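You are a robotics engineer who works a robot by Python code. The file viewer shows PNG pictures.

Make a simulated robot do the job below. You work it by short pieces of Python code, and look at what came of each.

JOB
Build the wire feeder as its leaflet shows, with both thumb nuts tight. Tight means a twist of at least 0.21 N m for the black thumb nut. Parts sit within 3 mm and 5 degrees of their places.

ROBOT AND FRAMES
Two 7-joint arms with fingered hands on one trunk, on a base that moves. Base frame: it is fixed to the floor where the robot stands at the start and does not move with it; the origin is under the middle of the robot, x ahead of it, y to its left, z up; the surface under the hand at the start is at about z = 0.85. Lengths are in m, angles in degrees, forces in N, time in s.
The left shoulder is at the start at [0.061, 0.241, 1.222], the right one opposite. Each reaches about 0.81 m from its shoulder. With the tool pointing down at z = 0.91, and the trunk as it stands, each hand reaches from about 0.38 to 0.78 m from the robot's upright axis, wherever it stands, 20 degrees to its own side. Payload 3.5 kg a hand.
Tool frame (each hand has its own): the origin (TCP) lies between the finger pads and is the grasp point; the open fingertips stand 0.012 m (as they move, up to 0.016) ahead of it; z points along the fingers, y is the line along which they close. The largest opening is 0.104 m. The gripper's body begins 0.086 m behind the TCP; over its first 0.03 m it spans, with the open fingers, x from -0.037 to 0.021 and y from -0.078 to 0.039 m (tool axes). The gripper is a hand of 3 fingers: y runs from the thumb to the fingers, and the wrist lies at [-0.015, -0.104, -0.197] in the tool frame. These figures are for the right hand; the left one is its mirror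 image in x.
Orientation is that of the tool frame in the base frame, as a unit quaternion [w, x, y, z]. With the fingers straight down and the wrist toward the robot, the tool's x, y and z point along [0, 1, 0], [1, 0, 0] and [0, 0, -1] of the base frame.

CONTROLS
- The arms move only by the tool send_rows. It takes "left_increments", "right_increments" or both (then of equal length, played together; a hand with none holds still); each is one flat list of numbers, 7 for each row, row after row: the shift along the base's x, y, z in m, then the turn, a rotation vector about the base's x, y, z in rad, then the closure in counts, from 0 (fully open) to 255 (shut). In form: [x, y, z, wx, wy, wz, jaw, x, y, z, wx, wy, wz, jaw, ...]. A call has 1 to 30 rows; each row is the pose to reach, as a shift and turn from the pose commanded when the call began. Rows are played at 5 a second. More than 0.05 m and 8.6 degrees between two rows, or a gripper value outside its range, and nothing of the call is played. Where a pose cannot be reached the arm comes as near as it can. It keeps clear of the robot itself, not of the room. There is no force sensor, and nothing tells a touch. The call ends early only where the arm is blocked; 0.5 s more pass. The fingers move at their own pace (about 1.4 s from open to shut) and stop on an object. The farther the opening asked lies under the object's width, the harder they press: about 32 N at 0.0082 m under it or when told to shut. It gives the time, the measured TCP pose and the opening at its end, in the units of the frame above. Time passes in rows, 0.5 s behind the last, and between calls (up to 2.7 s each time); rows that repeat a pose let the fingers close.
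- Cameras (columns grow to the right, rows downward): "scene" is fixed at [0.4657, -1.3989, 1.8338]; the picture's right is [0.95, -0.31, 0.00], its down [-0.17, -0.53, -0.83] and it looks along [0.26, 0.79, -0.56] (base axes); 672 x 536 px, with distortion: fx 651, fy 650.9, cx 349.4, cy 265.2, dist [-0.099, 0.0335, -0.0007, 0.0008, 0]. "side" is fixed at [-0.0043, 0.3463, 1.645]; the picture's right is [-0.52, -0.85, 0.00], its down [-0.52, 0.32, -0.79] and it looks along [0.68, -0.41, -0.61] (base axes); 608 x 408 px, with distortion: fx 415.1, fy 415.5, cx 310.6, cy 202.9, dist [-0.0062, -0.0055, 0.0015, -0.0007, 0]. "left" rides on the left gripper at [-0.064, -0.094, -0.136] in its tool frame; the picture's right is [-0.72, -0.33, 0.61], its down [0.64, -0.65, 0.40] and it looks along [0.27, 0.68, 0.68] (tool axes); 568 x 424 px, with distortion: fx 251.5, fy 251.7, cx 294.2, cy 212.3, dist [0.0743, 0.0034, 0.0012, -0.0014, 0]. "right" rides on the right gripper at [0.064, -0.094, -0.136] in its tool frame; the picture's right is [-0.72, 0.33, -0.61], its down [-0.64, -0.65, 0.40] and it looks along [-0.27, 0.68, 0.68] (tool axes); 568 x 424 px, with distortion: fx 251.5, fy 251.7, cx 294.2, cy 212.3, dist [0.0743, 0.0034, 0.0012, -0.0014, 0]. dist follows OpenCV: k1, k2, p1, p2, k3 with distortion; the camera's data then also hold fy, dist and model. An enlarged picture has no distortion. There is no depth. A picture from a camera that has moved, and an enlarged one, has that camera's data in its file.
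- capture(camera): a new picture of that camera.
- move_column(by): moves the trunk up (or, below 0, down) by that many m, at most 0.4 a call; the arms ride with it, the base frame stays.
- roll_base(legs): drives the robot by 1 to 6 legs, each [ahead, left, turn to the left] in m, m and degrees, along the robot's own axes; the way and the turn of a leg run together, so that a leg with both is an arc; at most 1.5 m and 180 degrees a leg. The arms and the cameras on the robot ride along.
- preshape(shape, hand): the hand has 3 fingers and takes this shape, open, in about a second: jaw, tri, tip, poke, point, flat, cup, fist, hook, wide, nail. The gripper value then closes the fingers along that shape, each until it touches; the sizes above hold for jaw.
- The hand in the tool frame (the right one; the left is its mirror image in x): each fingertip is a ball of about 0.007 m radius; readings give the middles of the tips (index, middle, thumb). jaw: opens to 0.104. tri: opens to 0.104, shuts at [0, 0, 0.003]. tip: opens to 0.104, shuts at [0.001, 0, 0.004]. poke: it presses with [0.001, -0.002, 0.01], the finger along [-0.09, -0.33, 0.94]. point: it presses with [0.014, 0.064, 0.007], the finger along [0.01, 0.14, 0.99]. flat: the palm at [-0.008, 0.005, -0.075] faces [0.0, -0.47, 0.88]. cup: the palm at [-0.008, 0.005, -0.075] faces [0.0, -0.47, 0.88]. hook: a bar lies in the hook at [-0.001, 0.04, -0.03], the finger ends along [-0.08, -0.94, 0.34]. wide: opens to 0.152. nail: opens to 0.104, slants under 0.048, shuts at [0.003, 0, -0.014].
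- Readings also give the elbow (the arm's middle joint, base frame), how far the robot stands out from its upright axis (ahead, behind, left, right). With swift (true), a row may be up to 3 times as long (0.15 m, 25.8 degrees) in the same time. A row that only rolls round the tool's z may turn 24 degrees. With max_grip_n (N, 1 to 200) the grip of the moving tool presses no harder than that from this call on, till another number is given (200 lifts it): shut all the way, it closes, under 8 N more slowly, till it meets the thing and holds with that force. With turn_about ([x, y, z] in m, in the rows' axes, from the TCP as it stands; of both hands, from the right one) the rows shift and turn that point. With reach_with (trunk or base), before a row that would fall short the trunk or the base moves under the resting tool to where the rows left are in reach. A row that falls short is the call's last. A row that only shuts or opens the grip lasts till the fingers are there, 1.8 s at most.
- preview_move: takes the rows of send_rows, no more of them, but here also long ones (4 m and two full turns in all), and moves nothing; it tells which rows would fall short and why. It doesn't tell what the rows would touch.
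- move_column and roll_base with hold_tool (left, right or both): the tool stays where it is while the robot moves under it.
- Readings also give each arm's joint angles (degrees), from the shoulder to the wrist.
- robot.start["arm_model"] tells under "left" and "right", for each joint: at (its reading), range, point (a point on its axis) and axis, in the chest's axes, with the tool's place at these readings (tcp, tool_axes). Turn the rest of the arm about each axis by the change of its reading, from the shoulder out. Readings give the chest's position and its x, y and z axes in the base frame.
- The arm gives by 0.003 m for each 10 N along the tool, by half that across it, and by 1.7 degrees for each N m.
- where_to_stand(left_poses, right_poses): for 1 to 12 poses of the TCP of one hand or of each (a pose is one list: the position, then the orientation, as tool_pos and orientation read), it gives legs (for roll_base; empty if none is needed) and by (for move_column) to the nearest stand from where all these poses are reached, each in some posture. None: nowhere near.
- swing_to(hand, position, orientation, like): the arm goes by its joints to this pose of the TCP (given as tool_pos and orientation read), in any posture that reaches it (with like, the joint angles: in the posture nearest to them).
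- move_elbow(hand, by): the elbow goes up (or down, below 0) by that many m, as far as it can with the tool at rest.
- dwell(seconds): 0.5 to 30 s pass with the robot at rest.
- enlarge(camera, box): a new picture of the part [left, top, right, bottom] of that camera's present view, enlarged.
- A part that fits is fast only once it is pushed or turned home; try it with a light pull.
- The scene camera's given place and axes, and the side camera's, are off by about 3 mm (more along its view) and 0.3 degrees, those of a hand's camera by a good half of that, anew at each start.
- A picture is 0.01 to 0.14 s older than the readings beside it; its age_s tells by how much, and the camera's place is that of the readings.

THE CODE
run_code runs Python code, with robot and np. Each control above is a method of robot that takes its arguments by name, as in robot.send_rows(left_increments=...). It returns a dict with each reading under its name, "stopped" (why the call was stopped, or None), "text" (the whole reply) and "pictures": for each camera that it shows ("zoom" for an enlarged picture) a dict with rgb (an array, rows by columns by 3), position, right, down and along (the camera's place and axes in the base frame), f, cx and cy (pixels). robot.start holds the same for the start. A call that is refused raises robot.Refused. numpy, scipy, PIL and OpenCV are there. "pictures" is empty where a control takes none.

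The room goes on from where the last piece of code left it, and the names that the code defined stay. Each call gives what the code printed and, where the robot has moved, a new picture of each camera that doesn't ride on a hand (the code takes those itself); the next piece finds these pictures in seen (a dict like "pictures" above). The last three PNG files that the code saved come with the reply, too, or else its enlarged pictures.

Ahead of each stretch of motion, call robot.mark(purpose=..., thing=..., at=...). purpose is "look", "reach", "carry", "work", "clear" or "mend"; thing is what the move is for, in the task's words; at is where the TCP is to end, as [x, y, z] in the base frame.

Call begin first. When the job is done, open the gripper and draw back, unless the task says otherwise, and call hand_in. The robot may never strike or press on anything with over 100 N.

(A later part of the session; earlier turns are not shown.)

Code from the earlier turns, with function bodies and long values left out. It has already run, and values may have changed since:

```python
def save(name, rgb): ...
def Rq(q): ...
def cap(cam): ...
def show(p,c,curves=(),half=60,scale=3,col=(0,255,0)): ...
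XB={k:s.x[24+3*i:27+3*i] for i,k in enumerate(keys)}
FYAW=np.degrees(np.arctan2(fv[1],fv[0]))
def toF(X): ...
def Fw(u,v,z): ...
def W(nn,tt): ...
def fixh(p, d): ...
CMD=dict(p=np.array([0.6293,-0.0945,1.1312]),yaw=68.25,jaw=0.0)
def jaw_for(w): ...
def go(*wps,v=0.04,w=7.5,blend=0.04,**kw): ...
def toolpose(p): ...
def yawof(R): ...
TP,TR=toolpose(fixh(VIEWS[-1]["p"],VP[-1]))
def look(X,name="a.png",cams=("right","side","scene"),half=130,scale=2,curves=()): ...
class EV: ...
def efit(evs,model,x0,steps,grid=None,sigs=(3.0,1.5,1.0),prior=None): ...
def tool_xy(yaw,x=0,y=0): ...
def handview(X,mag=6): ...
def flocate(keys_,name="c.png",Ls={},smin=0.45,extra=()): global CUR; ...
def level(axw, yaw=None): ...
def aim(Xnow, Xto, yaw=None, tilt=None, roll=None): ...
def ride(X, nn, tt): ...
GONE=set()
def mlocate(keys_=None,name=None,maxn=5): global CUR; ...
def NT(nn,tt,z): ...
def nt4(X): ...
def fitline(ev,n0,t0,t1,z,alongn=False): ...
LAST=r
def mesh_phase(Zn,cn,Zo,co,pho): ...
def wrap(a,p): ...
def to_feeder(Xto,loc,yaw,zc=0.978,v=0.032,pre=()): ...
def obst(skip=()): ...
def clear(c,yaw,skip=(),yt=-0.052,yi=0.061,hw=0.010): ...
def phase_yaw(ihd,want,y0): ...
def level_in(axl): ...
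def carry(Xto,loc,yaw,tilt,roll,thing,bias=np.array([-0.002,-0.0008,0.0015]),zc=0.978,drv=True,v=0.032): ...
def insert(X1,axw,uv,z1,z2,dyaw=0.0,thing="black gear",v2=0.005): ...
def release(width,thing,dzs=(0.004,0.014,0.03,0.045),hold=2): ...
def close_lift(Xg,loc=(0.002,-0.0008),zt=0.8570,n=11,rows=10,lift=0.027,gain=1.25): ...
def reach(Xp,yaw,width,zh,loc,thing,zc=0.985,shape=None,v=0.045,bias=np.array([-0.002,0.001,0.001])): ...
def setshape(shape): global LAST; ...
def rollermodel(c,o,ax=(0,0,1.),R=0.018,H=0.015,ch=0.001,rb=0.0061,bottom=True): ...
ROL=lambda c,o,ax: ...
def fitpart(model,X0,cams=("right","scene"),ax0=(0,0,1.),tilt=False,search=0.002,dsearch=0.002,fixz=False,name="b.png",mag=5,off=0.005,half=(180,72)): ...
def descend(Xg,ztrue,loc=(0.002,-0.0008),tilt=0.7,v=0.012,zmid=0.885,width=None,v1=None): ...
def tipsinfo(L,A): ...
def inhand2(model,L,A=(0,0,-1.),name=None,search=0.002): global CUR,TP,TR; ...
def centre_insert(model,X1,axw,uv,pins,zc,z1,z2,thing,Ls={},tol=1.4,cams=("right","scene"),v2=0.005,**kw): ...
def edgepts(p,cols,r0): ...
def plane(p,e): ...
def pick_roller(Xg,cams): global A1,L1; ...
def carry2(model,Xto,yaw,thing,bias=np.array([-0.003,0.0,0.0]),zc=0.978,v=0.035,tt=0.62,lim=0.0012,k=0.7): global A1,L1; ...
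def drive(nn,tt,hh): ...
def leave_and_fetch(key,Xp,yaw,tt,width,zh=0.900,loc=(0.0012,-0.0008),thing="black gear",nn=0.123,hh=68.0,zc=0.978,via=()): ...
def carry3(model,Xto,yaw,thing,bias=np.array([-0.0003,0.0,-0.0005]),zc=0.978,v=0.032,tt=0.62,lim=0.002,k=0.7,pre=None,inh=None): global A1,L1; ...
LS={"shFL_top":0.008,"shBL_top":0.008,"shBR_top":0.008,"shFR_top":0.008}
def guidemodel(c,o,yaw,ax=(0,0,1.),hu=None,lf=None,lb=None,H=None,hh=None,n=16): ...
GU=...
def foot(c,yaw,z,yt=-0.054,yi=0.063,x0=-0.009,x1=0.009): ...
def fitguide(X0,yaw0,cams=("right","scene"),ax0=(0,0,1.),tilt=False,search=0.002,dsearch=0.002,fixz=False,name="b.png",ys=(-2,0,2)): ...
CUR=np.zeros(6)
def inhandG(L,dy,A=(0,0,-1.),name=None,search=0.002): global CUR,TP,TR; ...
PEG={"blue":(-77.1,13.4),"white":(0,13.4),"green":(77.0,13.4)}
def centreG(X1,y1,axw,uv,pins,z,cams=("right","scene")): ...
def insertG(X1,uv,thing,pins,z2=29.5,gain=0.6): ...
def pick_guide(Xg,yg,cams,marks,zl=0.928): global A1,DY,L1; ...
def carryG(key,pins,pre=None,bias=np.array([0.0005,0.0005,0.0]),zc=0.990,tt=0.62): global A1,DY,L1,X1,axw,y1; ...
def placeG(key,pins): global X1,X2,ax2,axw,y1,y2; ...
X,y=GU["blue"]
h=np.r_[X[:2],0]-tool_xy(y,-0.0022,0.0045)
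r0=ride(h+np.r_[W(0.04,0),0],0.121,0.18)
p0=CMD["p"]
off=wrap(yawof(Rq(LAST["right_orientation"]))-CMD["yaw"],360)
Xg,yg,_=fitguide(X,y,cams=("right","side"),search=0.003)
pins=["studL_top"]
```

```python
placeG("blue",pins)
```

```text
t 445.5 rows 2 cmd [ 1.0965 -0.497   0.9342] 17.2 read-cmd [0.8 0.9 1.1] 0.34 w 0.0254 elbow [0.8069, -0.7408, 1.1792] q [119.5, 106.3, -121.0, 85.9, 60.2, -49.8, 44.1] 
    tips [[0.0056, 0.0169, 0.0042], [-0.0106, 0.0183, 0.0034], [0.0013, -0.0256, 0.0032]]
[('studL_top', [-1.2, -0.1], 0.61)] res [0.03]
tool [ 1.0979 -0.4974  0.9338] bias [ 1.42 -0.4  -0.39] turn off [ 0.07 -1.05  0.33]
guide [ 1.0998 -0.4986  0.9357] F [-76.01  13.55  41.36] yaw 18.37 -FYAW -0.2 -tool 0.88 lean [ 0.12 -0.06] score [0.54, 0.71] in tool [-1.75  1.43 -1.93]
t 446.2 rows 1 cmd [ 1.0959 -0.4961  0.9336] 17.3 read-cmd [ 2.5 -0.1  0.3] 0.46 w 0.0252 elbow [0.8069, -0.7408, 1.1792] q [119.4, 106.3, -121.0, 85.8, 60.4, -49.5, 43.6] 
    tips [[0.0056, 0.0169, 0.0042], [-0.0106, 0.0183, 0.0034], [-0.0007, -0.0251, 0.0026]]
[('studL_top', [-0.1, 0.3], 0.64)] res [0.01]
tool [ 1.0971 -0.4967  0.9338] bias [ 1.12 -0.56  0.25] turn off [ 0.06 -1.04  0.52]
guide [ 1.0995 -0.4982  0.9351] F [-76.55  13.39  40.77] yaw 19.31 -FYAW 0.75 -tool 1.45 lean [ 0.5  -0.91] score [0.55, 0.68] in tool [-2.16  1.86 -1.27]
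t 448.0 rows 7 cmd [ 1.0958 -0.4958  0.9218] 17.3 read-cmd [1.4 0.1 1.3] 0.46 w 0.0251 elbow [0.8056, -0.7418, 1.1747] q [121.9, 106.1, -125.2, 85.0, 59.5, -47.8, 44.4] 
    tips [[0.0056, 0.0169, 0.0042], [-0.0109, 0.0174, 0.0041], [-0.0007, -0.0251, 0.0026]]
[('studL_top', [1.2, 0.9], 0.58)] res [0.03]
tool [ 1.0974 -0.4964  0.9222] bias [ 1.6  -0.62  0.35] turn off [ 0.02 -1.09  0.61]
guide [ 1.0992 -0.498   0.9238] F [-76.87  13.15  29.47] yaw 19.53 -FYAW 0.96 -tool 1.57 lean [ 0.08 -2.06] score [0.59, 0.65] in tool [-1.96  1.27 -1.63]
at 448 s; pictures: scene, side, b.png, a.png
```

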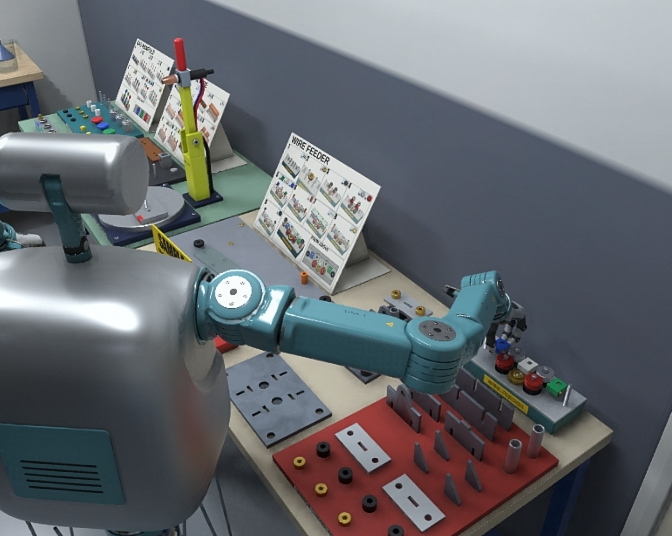

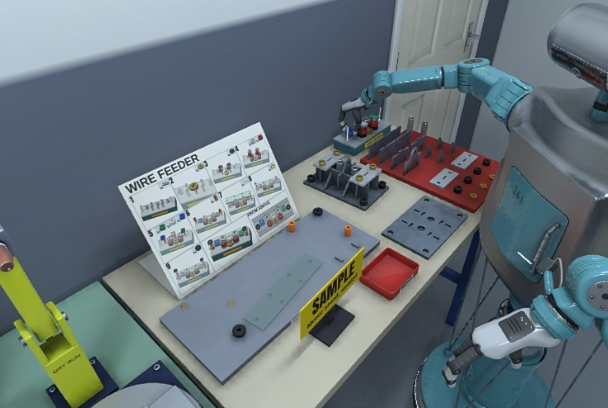

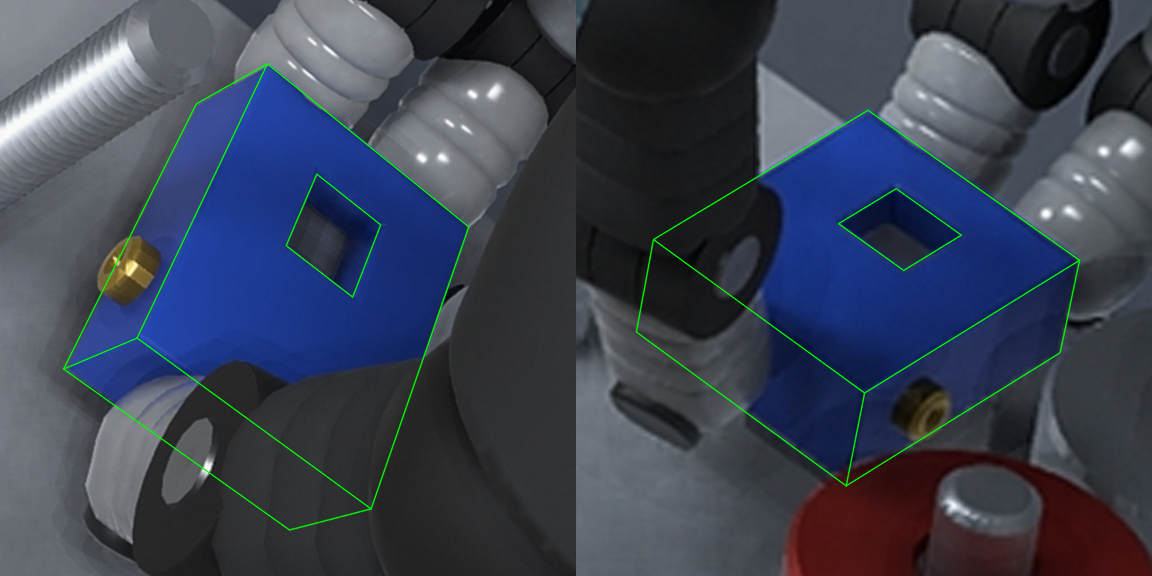

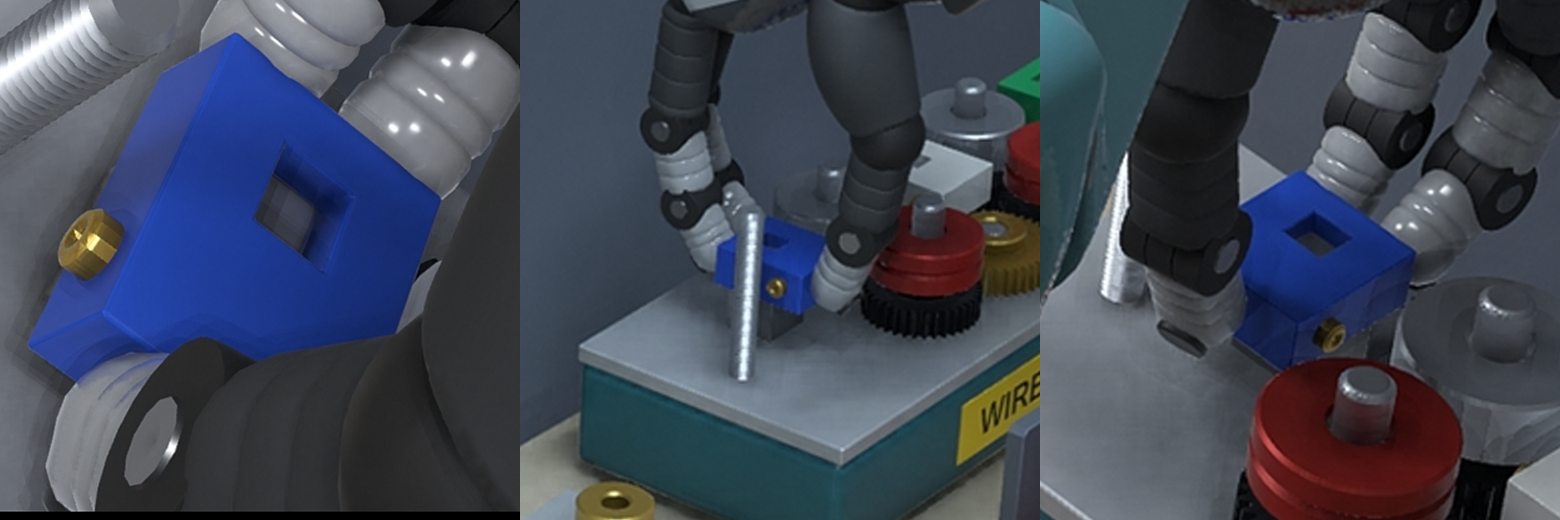

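```python
release(0.040,"blue guide")
flocate(pins,Ls=LS,name=None)
X3,y3,ax3=fitguide(Fw(*PEG["blue"],28),FYAW,tilt=True,search=0.001,dsearch=0.002,name="a.png")
assert abs(toF(X3)[2]-28)<0.8 and abs(y3-FYAW)<3
CMD["p"]=TP.copy()
TL=(0.001,-0.0008)
reach(XB["sp1"],FYAW,0.03,0.940,TL,"orange spacer",zc=0.992,shape="tip",bias=np.zeros(3))
mlocate()
SPC=lambda c,o,ax: rollermodel(c,o,ax,R=0.009,H=0.030,ch=0.0008,rb=0.005)
z=handview(XB["sp1"]-[0,0,0.012],5); e=EV(z)
md=lambda x,o: rollermodel([x[0],x[1],XB["sp1"][2]],o,R=x[2],H=x[3],ch=x[4],rb=x[5])
x,s_=efit([e],md,[*XB["sp1"][:2],0.009,0.030,0.0008,0.005],[0.0003]*6,sigs=(2,1.2)); print(x*1000,s_)
save("b.png",show(z,XB["sp1"]-[0,0,0.012],md(x,e.o),150,2.5))
```

```text
t 450.5 rows 6 cmd [ 1.0958 -0.4958  0.9668] 17.3 read-cmd [1.9 0.  2.2] 0.46 w 0.0399 elbow [0.8041, -0.7445, 1.1776] q [121.4, 107.4, -115.7, 87.6, 61.0, -56.3, 40.3] 
    tips [[0.0061, 0.027, 0.0037], [-0.011, 0.0271, 0.0041], [0.0008, -0.0278, 0.0029]]
[('studL_top', [-0.3, 0.5], 0.61)] res [0.02]
tool [ 1.096  -0.4962  0.9689] bias [ 0.22 -0.36  2.06] turn off [ 0.17 -1.11  0.61]
guide [ 1.0988 -0.4974  0.9222] F [-77.56  13.02  27.88] yaw 19.65 -FYAW 1.09 -tool 1.69 lean [-0.48  0.21] score [0.79, 0.86] in tool [-3.22  1.84 46.65]
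t 454.2 rows 16 cmd [ 0.6797 -0.195   0.94  ] 18.6 read-cmd [ 1.8  2.  -0.2] 0.24 w 0.0399 elbow [0.7888, -0.4024, 1.2353] q [103.4, 36.3, -114.8, 115.8, 57.3, -94.4, 133.0] 
    tips [[0.0061, 0.027, 0.0037], [-0.011, 0.0271, 0.0041], [0.0008, -0.0278, 0.0029]]
455.1 tip 0.0929 None [[-0.0005, 0.0572, 0.003], [-0.0089, -0.0037, -0.0447], [-0.0003, -0.0584, 0.0018]]
[('sp2', [3.0, 0.8], 0.77)] res [0.04]
tool [ 0.6814 -0.1929  0.9382] bias [ 1.66  2.15 -1.84] turn off [ 0.11 -0.9   0.45]
[ 678.8675 -193.8543    9.0287   28.8849    0.7905    5.1011] 0.8602410158132555
at 456 s; pictures: scene, side, a.png, b.png
```

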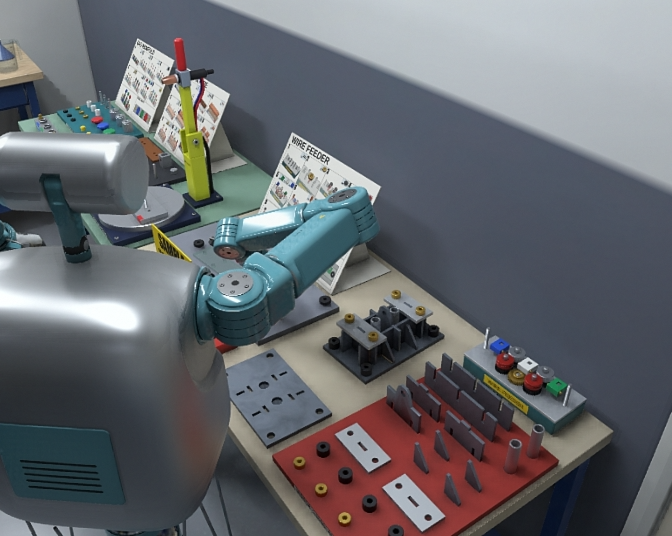

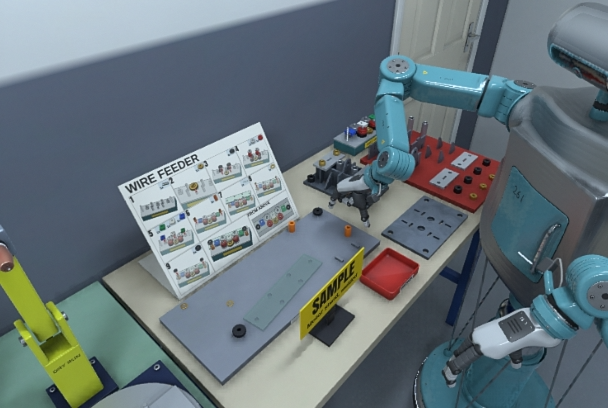

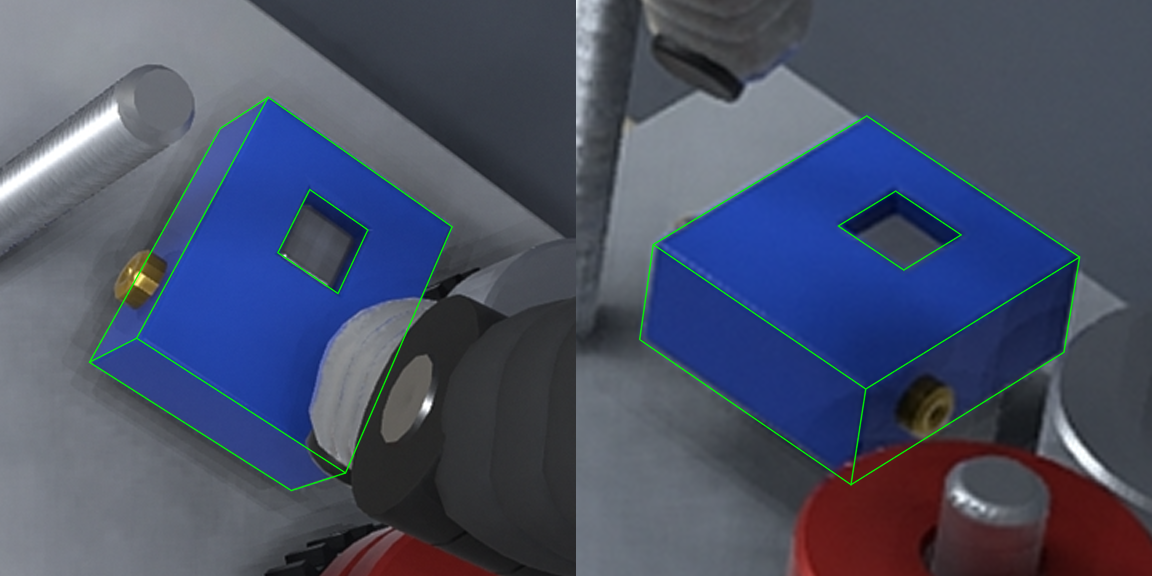

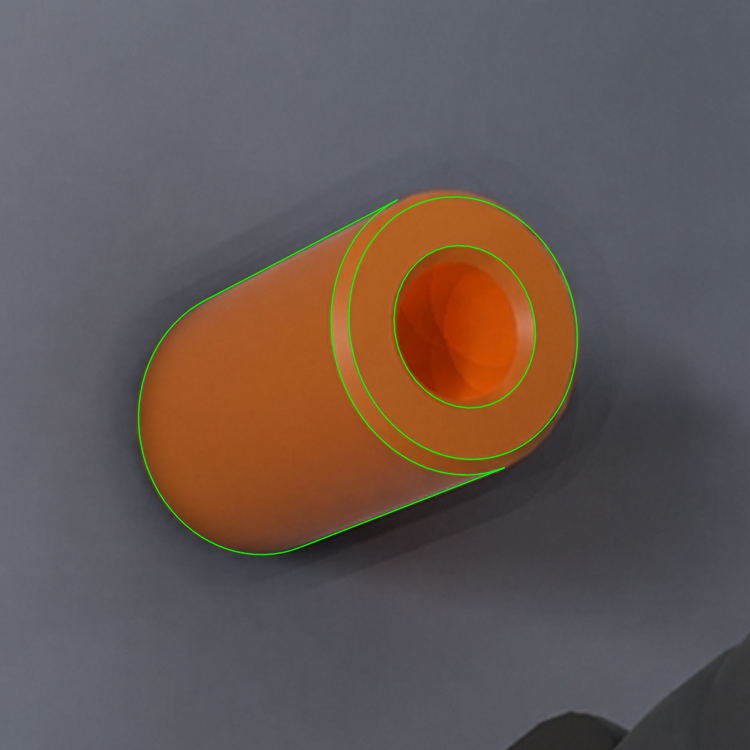

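```python
SPC=lambda c,o,ax: rollermodel(c,o,ax,R=0.009,H=0.0291,ch=0.0008,rb=0.0051)
Xg,_=fitpart(SPC,XB["sp1"],cams=("right","side"),off=0.012,name=None)
descend(Xg,0.8912,loc=TL,tilt=0.0,zmid=0.915,width=0.034,v1=0.005,v=0.009)
mlocate(["sp2","nut1"])
Xg2,_=fitpart(SPC,Xg,cams=("right","side"),off=0.012,search=0.003)
_=look(Xg)
```

```text
part [ 0.6786 -0.1938  0.8958] F [-499.07 -288.69    1.48] lean [0. 0.] score [0.82, 0.83] in tool [ 0.12 -3.57 42.32]
t 461.8 rows 9 cmd [ 0.678  -0.1967  0.893 ] 18.6 read-cmd [-0.6  1.3 -0.8] 0.4 w 0.0368 elbow [0.7816, -0.3956, 1.2093] q [98.6, 34.3, -118.0, 113.6, 52.5, -91.6, 136.7] 
    tips [[0.0016, 0.0236, 0.0046], [-0.0085, -0.0039, -0.0475], [0.0002, -0.0253, 0.0027]]
[('sp2', [1.6, 0.5], 0.78)] res [0.02]
tool [ 0.6776 -0.196   0.8911] bias [-0.48  0.71 -1.9 ] turn off [ 0.14 -0.86  0.39]
part [ 0.6784 -0.194   0.8957] F [-498.97 -288.99    1.42] lean [0. 0.] score [0.89, 0.86] in tool [ 1.57  1.47 -4.57]
at 462 s; pictures: scene, side, b.png, a.png
```

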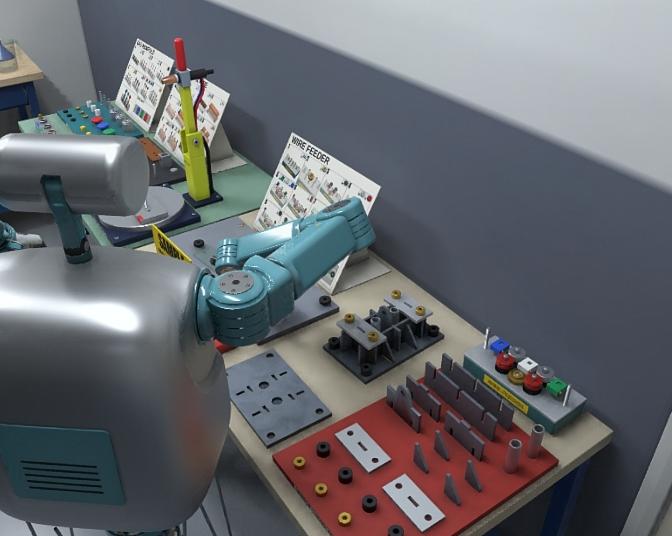

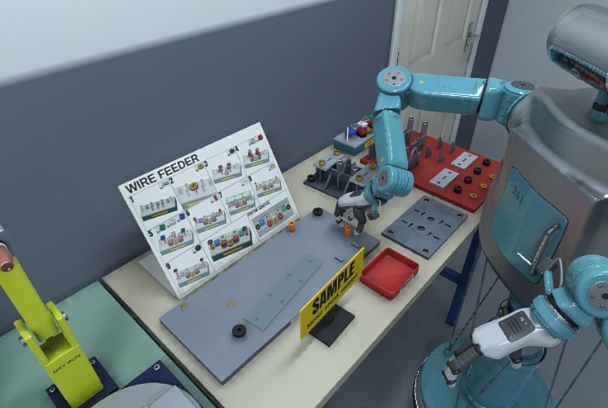

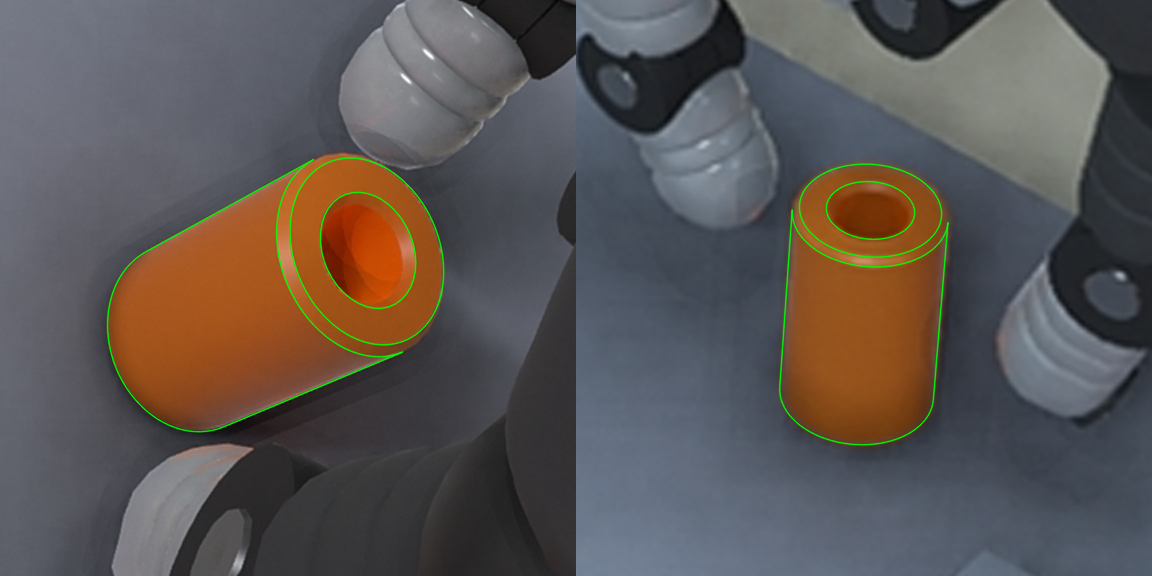

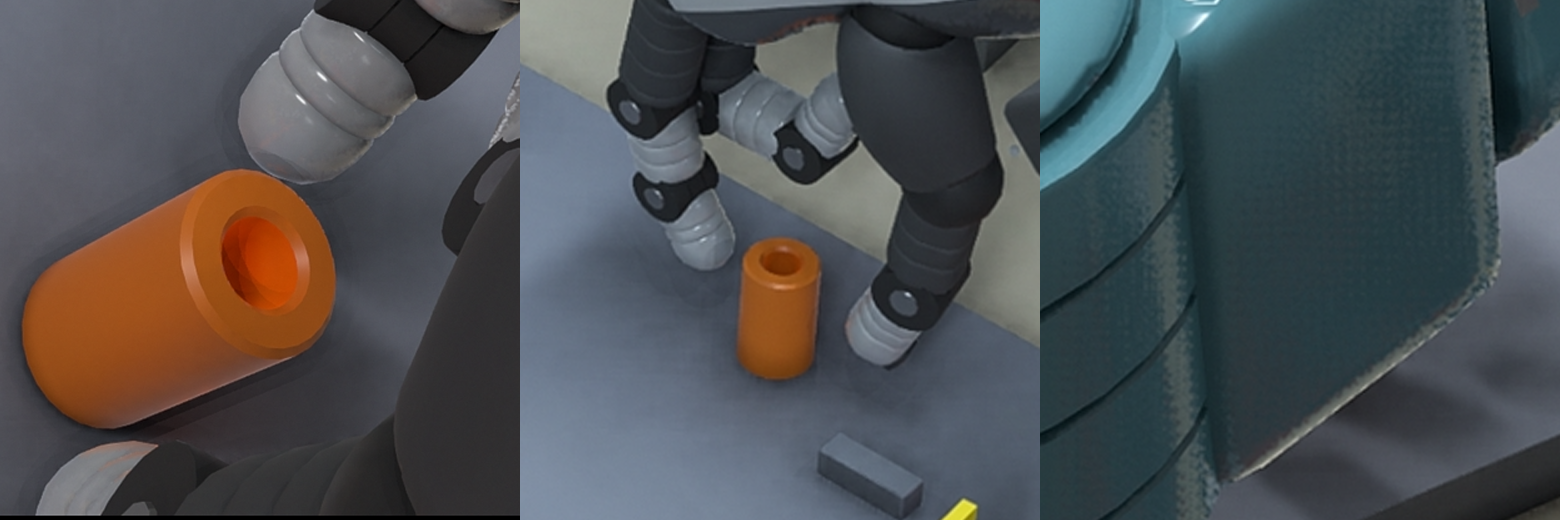

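```python
TL=(0.0013,-0.0006)
def inhand3(model,L,A=(0,0,-1.),name=None,search=0.002,off=0.012):
    global CUR,TP,TR
    CUR=np.zeros(6); TP,TR=toolpose(fixh(cap("right"),CUR))
    X,axw=fitpart(model,TP+TR@L,cams=("right",),ax0=TR@np.array(A),tilt=True,name=name,dsearch=0.0004,search=search,off=off)
    return TR.T@(X-TP),TR.T@axw
close_lift(Xg2,loc=TL,zt=TP[2]-0.0005,n=8,rows=11,gain=1.0,lift=0)
La,Aa=inhand3(SPC,np.array([0.0013,-0.0006,-0.005]),name="a.png"); tipsinfo(La,Aa)
if LAST["right_width"]<0.0175 and abs(La[0]-0.0015)<0.0025:
    go(dict(p=CMD["p"]+[0,0,0.03],v=0.008))
    L1,A1=inhand3(SPC,La,Aa,name="b.png"); tipsinfo(L1,A1); print(A1)
```

```text
dp [ 1.8779  0.9132 -0.5   ]
t 465.8 rows 13 cmd [ 0.6799 -0.1957  0.8925] 18.6 read-cmd [ 0.4  1.9 -0.8] 0.4 w 0.0144 elbow [0.7837, -0.3972, 1.2103] q [98.7, 34.5, -118.1, 113.3, 52.4, -91.2, 136.3] 
    tips [[0.0005, 0.0135, 0.0041], [-0.0092, -0.0028, -0.0597], [0.0002, -0.0138, 0.003]]
part [ 0.6805 -0.1932  0.8955] F [-499.02 -286.75    1.16] lean [0.61 0.03] score [0.69] in tool [ 1.18  0.17 -4.68]
   tips under top mm [  8.4 -55.    8. ] radial [13.6 10.9 13.8]
t 467.3 rows 6 cmd [ 0.6799 -0.1957  0.9225] 18.6 read-cmd [ 0.4 -0.6 -0.8] 0.4 w 0.0144 elbow [0.7851, -0.3993, 1.2302] q [102.3, 35.6, -116.8, 115.7, 55.8, -93.0, 135.1] 
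    tips [[0.0005, 0.0135, 0.0041], [-0.0092, -0.0028, -0.0597], [0.0002, -0.0138, 0.003]]
part [ 0.6798 -0.1957  0.9261] F [-496.86 -288.16   31.8 ] lean [ 0.71 -0.09] score [0.69] in tool [ 1.05  0.36 -4.39]
   tips under top mm [  8.1 -55.3   7.7] radial [13.4 10.8 14. ]
[-0.0083  0.0252 -0.9996]
at 467 s; pictures: scene, side, a.png, b.png
```

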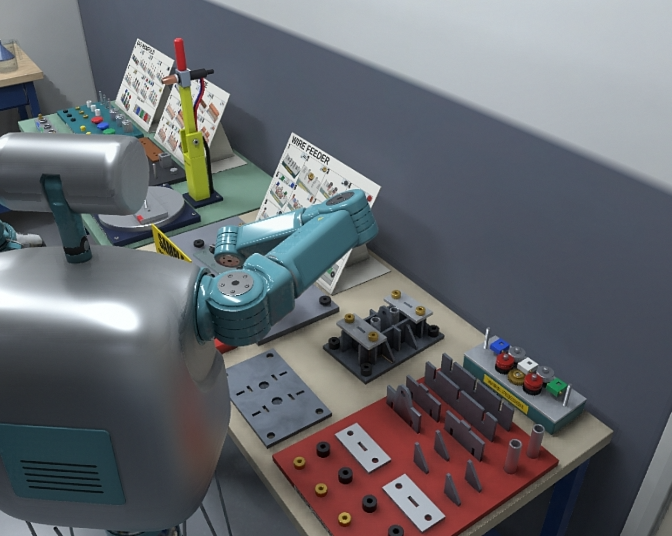

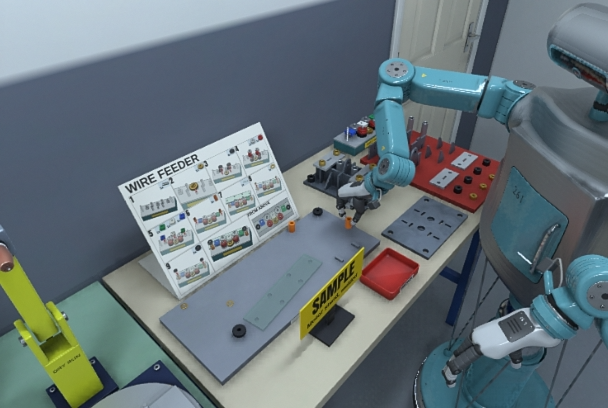

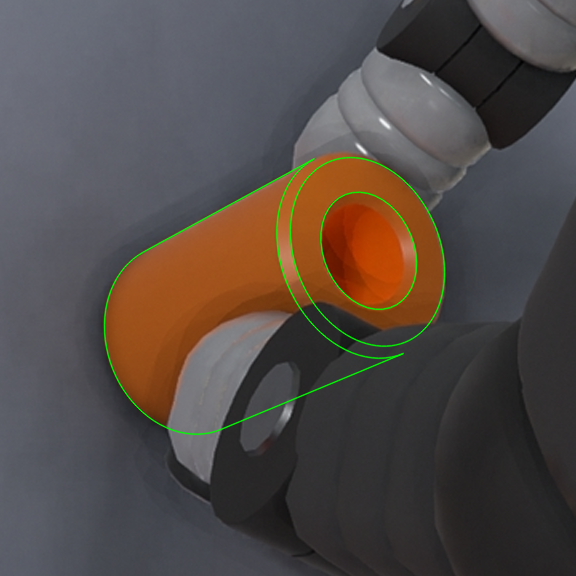

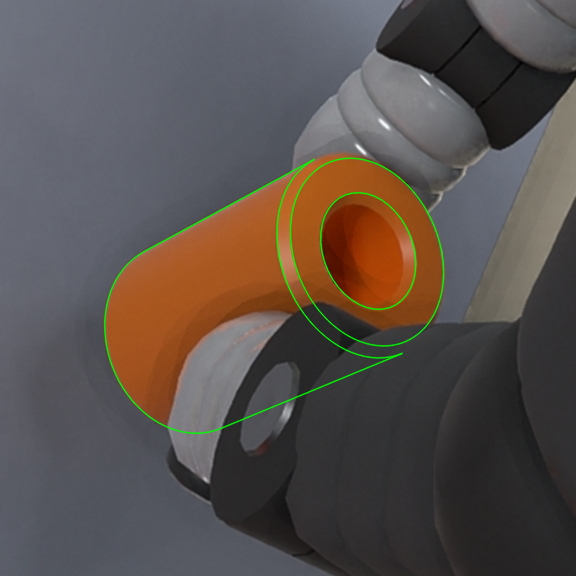

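```python
GONE.add("sp1")
ST={"L":(-108.1,0.0),"R":(108.1,0.0)}
tl,rl=level(TR@A1)
carry(Fw(*ST["R"],92),L1,FYAW-10,tl,rl,"orange spacer",bias=np.array([0.001,-0.0005,-0.0008]),zc=1.005,drv=False,v=0.035)
pins=["shBR_top","shFR_top"]
flocate(pins+["studR_top"],Ls=LS)
X1,axw=fitpart(SPC,TP+TR@L1,tilt=True,off=0.012)
_=look(Fw(108,0,65))
```

```text
t 473.0 rows 26 cmd [ 1.1444 -0.6781  0.9827] 8.6 read-cmd [ 1.5  1.6 -1.6] 0.46 w 0.0143 elbow [0.7702, -0.7848, 1.1548] q [125.7, 118.6, -104.3, 70.4, 63.7, -58.7, 14.3] 
    tips [[0.0005, 0.0135, 0.0041], [-0.0092, -0.0028, -0.0597], [0.0004, -0.0141, 0.0022]]
[('shBR_top', [-1.2, 0.9], 0.63), ('shFR_top', [-1.0, 0.8], 0.95), ('studR_top', [-2.2, -1.4], 0.31)] res [0.12 0.09]
tool [ 1.1449 -0.6783  0.9807] bias [ 0.51 -0.2  -2.01] turn off [-0.33 -1.12  0.43]
part [ 1.1454 -0.677   0.9848] F [107.61   0.01  90.52] lean [0.06 0.34] score [0.66, 0.65] in tool [ 1.13  0.81 -4.11]
at 473 s; pictures: scene, side, c.png, b.png, a.png
```

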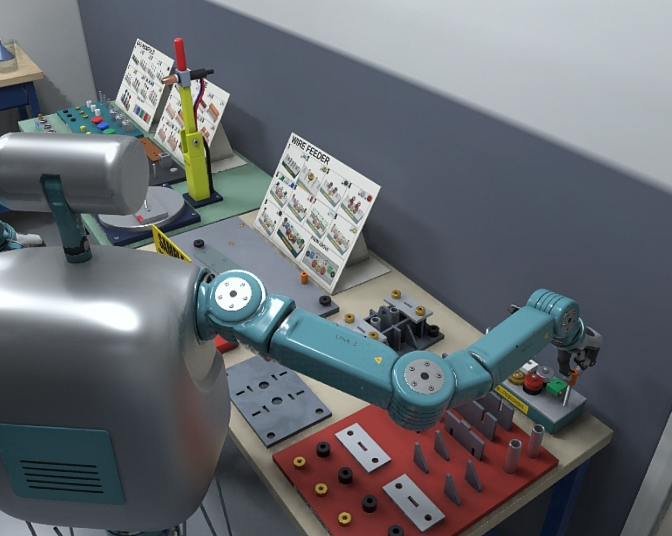

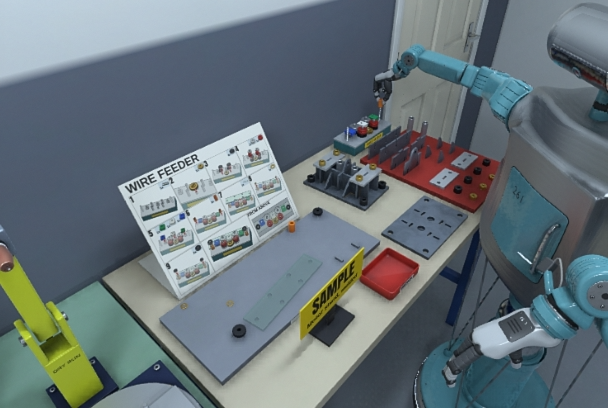

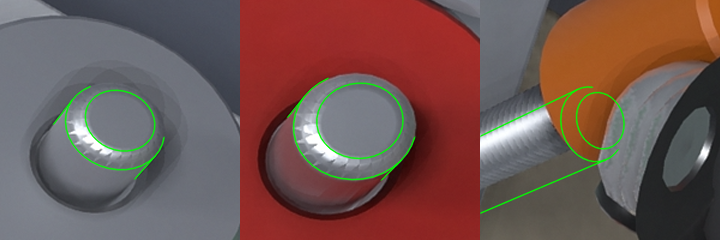

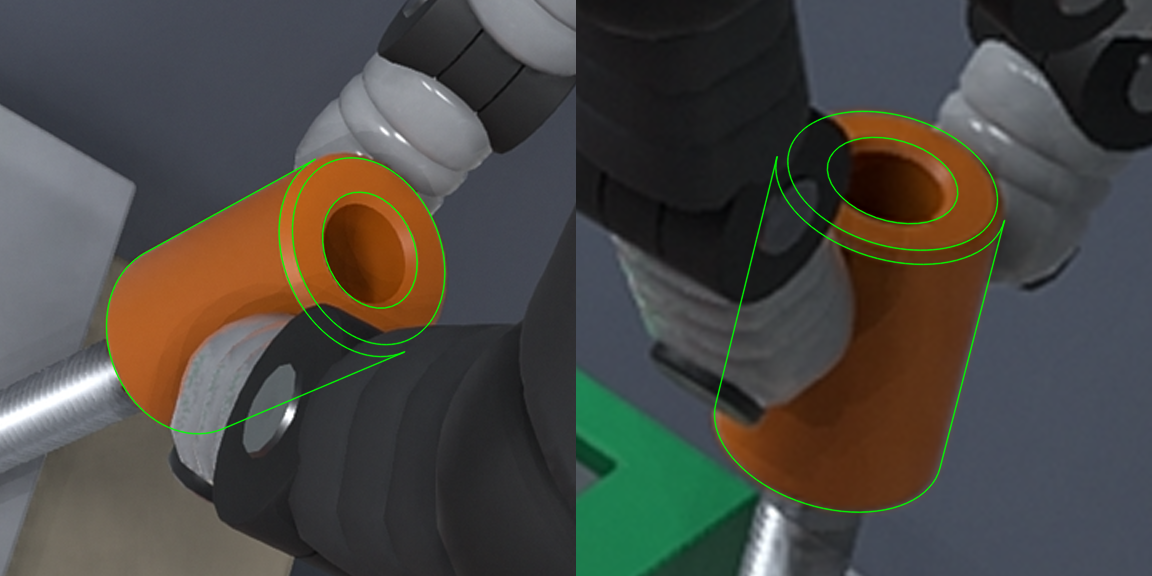

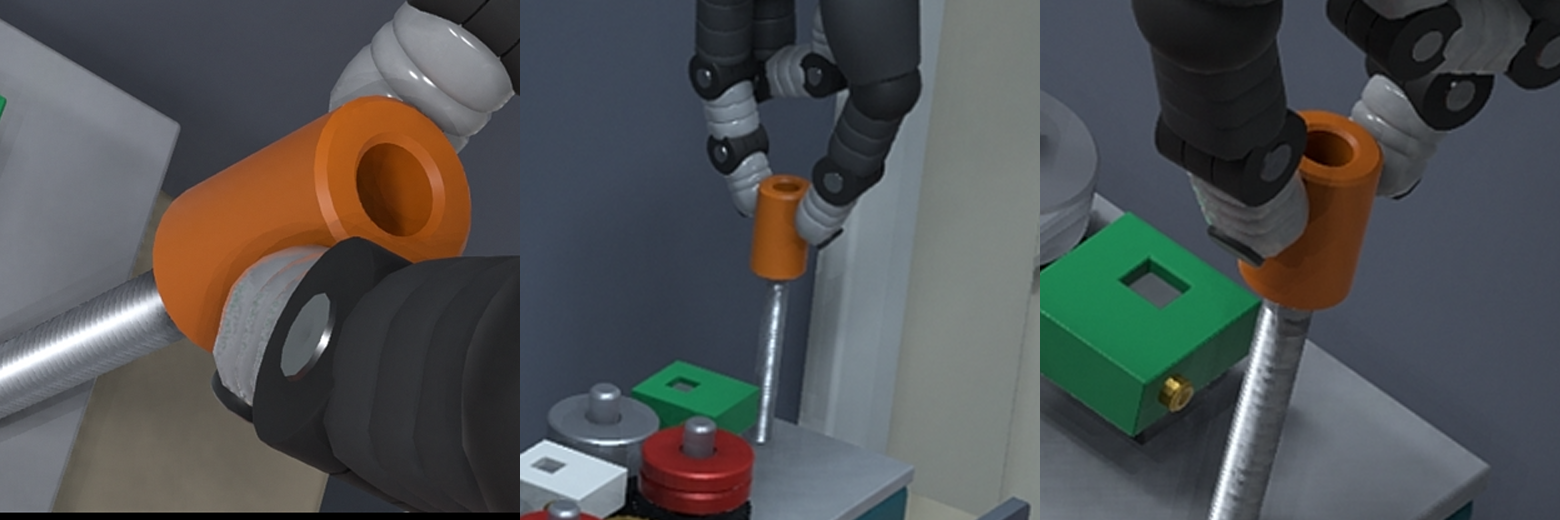

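```python
def insertS(X1,axw,uv,thing):
    tl,rl=level(axw)
    ds=[aim(X1,Fw(*uv,z),tilt=tl,roll=rl) for z in (88.0,78.0,38.0)]
    robot.mark(purpose="carry",thing=thing,at=[float(x) for x in ds[-1]["p"]])
    go(dict(ds[0],v=0.002),dict(ds[1],v=0.004),blend=0.0)
    L,A=inhand3(SPC,L1,A1)
    if np.linalg.norm(L-L1)>0.002 or np.linalg.norm(A-A1)>0.08: raise RuntimeError("shifted in hand")
    go(dict(ds[2],v=0.008))
    _=look(Fw(*uv,30))
insertS(X1,axw,ST["R"],"orange spacer")
```

```text
t 474.5 rows 6 cmd [ 1.1446 -0.6785  0.9702] 8.6 read-cmd [ 1.1  0.  -0.2] 0.36 w 0.0143 elbow [0.7685, -0.7847, 1.1507] q [126.3, 118.7, -106.2, 69.1, 64.9, -56.9, 13.7] 
    tips [[0.0005, 0.0135, 0.0041], [-0.0092, -0.0028, -0.0597], [0.0004, -0.0141, 0.0022]]
part [ 1.1454 -0.6771  0.9751] F [107.64  -0.05  80.82] lean [0.43 0.04] score [0.66] in tool [ 1.28  0.56 -4.46]
t 476.3 rows 7 cmd [ 1.1446 -0.6785  0.9302] 8.6 read-cmd [ 0.5  0.4 -1.4] 0.36 w 0.0132 elbow [0.7667, -0.7771, 1.1421] q [128.5, 119.0, -114.6, 66.8, 65.8, -50.3, 14.6] 
    tips [[0.0005, 0.0135, 0.0041], [-0.0092, -0.0028, -0.0597], [0.001, -0.0141, 0.0026]]
at 476 s; pictures: scene, side, a.png
```

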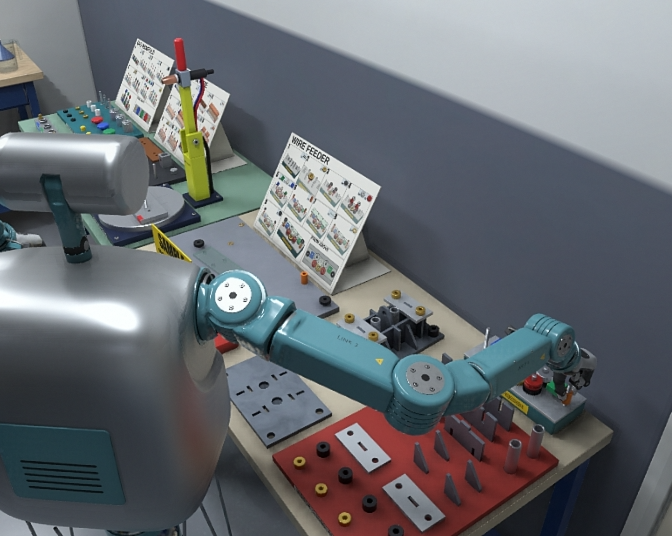

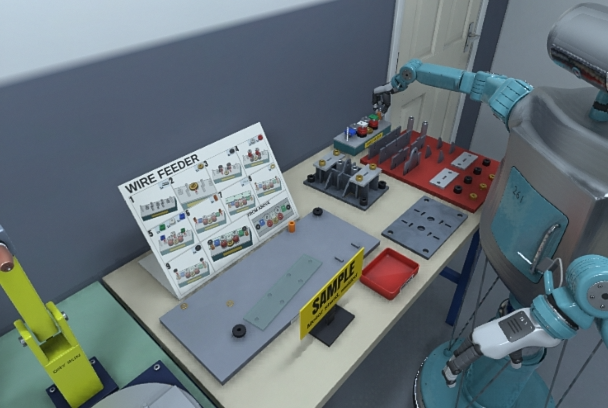

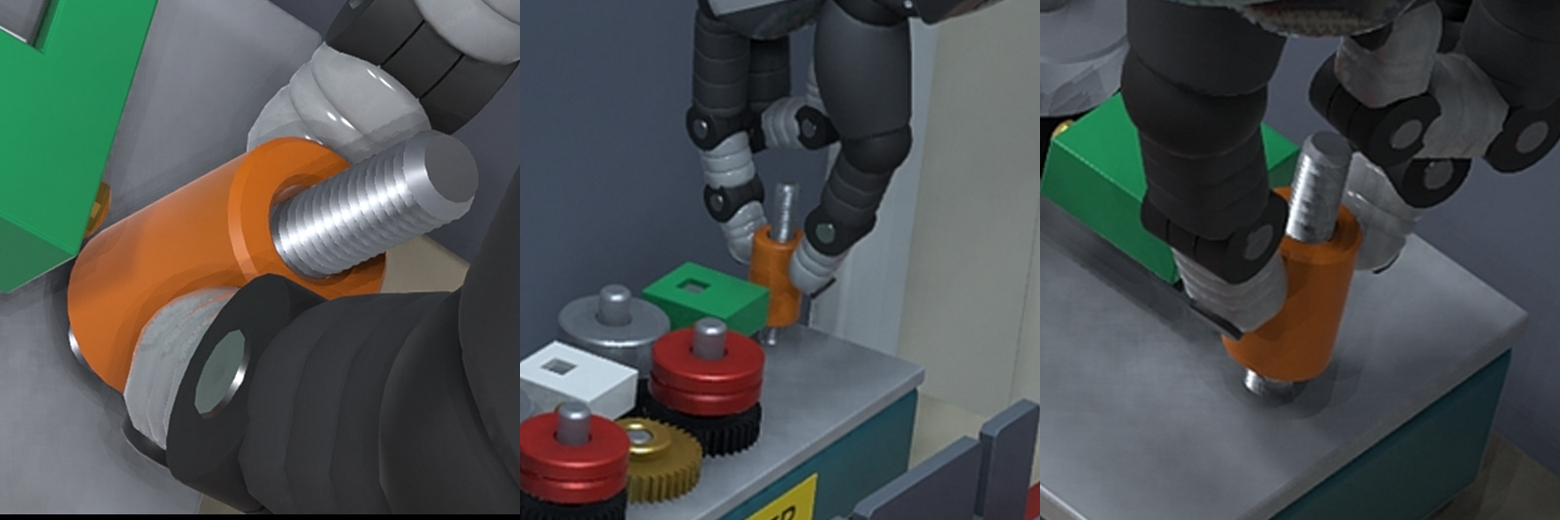

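```python
release(0.028,"orange spacer",dzs=(0.004,0.016,0.034,0.052))
flocate(pins+["studR_top"],Ls=dict(LS,studR_top=0.02),name=None)
X,_=fitpart(SPC,Fw(*ST["R"],29.8),tilt=True,off=0.012,search=0.001,name="a.png")
assert abs(toF(X)[2]-29.7)<1.2
CMD["p"]=TP.copy()
reach(XB["sp2"],68,0.036,0.935,TL,"orange spacer",zc=0.997,bias=np.array([0.0,0.001,-0.001]))
mlocate(["sp2"])
Xg,_=fitpart(SPC,XB["sp2"],cams=("right","side"),off=0.012)
```

```text
t 478.8 rows 6 cmd [ 1.1446 -0.6785  0.9822] 8.6 read-cmd [0.3 1.4 0.3] 0.36 w 0.0278 elbow [0.7695, -0.7819, 1.1545] q [124.5, 118.6, -102.9, 70.4, 65.1, -59.0, 14.0] 
    tips [[0.0002, 0.0208, 0.0047], [-0.0087, -0.0045, -0.0472], [0.0007, -0.0216, 0.003]]
[('shBR_top', [-0.7, 0.6], 0.64), ('shFR_top', [-0.3, 0.5], 0.95), ('studR_top', [-1.0, 1.0], 0.57)] res [0.08 0.18 0.15]
tool [ 1.1444 -0.6786  0.9816] bias [-0.19 -0.05 -0.6 ] turn off [-0.03 -0.67  0.44]
part [ 1.1452 -0.6773  0.9244] F [107.81  -0.34  30.15] lean [-0.1  -0.11] score [0.69, 0.82] in tool [ 1.25 -0.46 57.14]
t 483.2 rows 20 cmd [ 0.7766 -0.0713  0.936 ] 68.0 read-cmd [ 1.5  1.3 -2.9] 0.69 w 0.0357 elbow [0.8043, -0.4275, 1.2345] q [104.2, 42.0, -118.4, 84.8, 62.4, -42.6, 61.2] 
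    tips [[0.0, 0.0251, 0.0039], [-0.0087, -0.0045, -0.0472], [0.0001, -0.0254, 0.0031]]
no landmarks []
tool [ 0.7772 -0.07    0.9334] bias [ 0.58  1.31 -2.6 ] turn off [ 0.61 -0.61  0.56]
part [ 0.7755 -0.071   0.8949] F [-584.66 -157.77    0.57] lean [0. 0.] score [0.8, 0.89] in tool [ 1.42 -2.1  38.5 ]
at 483 s; pictures: scene, side, a.png, b.png
```

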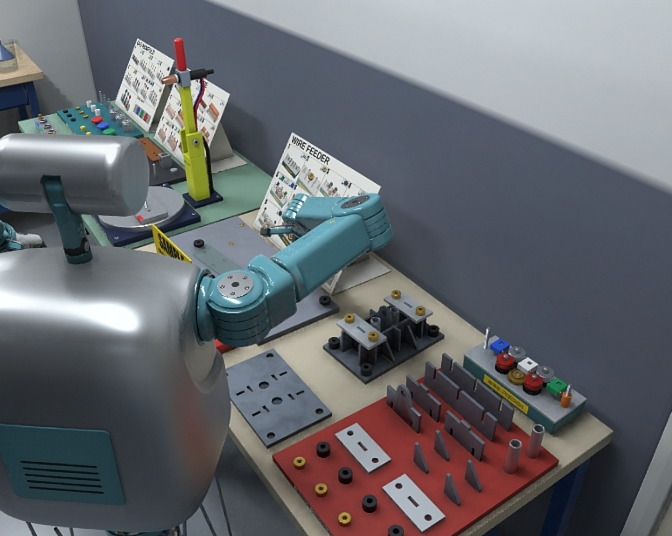

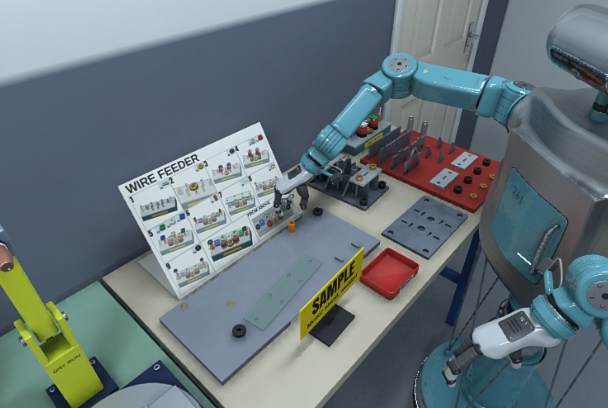

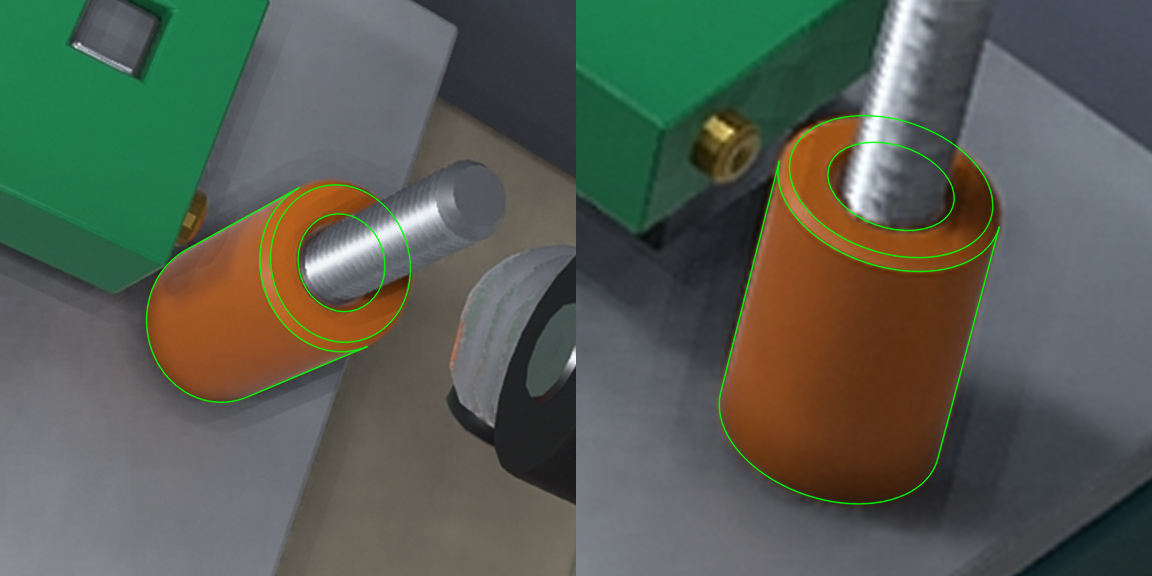

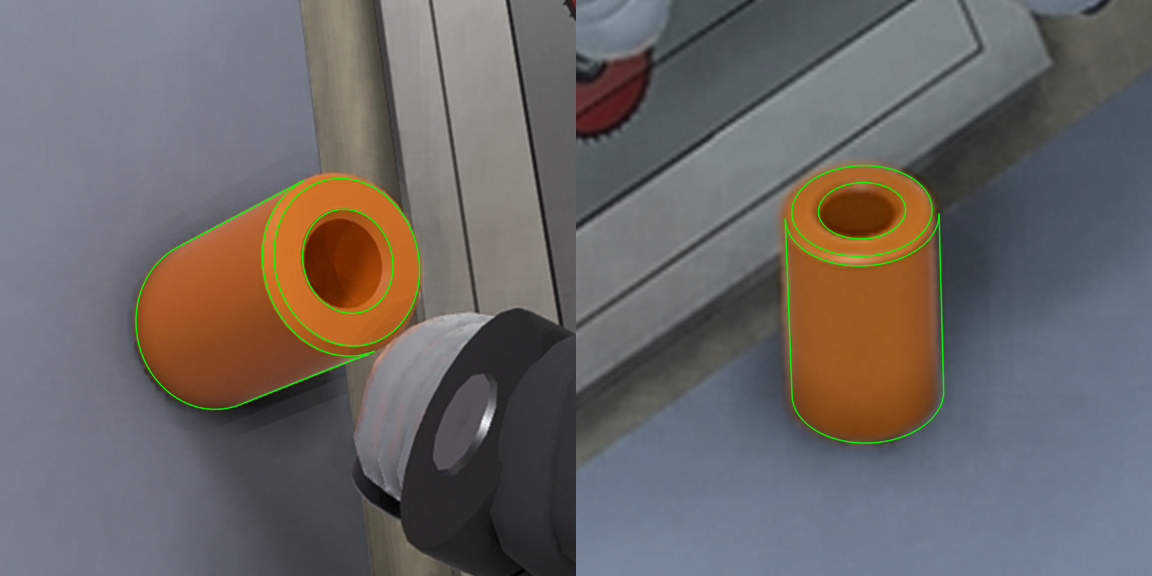

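```python
print(CMD, LAST["t"], LAST["right_tool_pos"], LAST["right_shape"])
assert np.linalg.norm(np.array(LAST["right_tool_pos"])-[0.777,-0.070,0.933])<0.006
descend(Xg,0.8905,loc=TL,tilt=0.0,zmid=0.915,v=0.009)
mlocate(["sp2"])
Xg2,_=fitpart(SPC,Xg,cams=("right","side"),off=0.012,search=0.003)
```

```text
{'p': array([ 0.7766, -0.0713,  0.936 ]), 'yaw': 68.0, 'jaw': 166.73076923076923, 'tilt': 0.0, 'roll': 0.0} 483.2 [0.7781, -0.07, 0.9331] tip
t 484.9 rows 7 cmd [ 0.7763 -0.0722  0.8931] 68.0 read-cmd [ 0.3  0.6 -1.3] 0.44 w 0.0357 elbow [0.802, -0.4234, 1.2077] q [98.7, 41.0, -118.1, 82.6, 57.0, -39.8, 64.8] 
    tips [[0.0, 0.0251, 0.0039], [-0.0087, -0.0045, -0.0472], [0.0001, -0.0254, 0.0031]]
no landmarks []
tool [ 0.7771 -0.0729  0.892 ] bias [ 0.72 -0.69 -1.11] turn off [ 0.61 -0.6   0.47]
part [ 0.7768 -0.0716  0.8937] F [-583.68 -156.76   -0.61] lean [0. 0.] score [0.87, 0.86] in tool [ 0.75  1.15 -1.69]
at 485 s; pictures: scene, side, b.png
```

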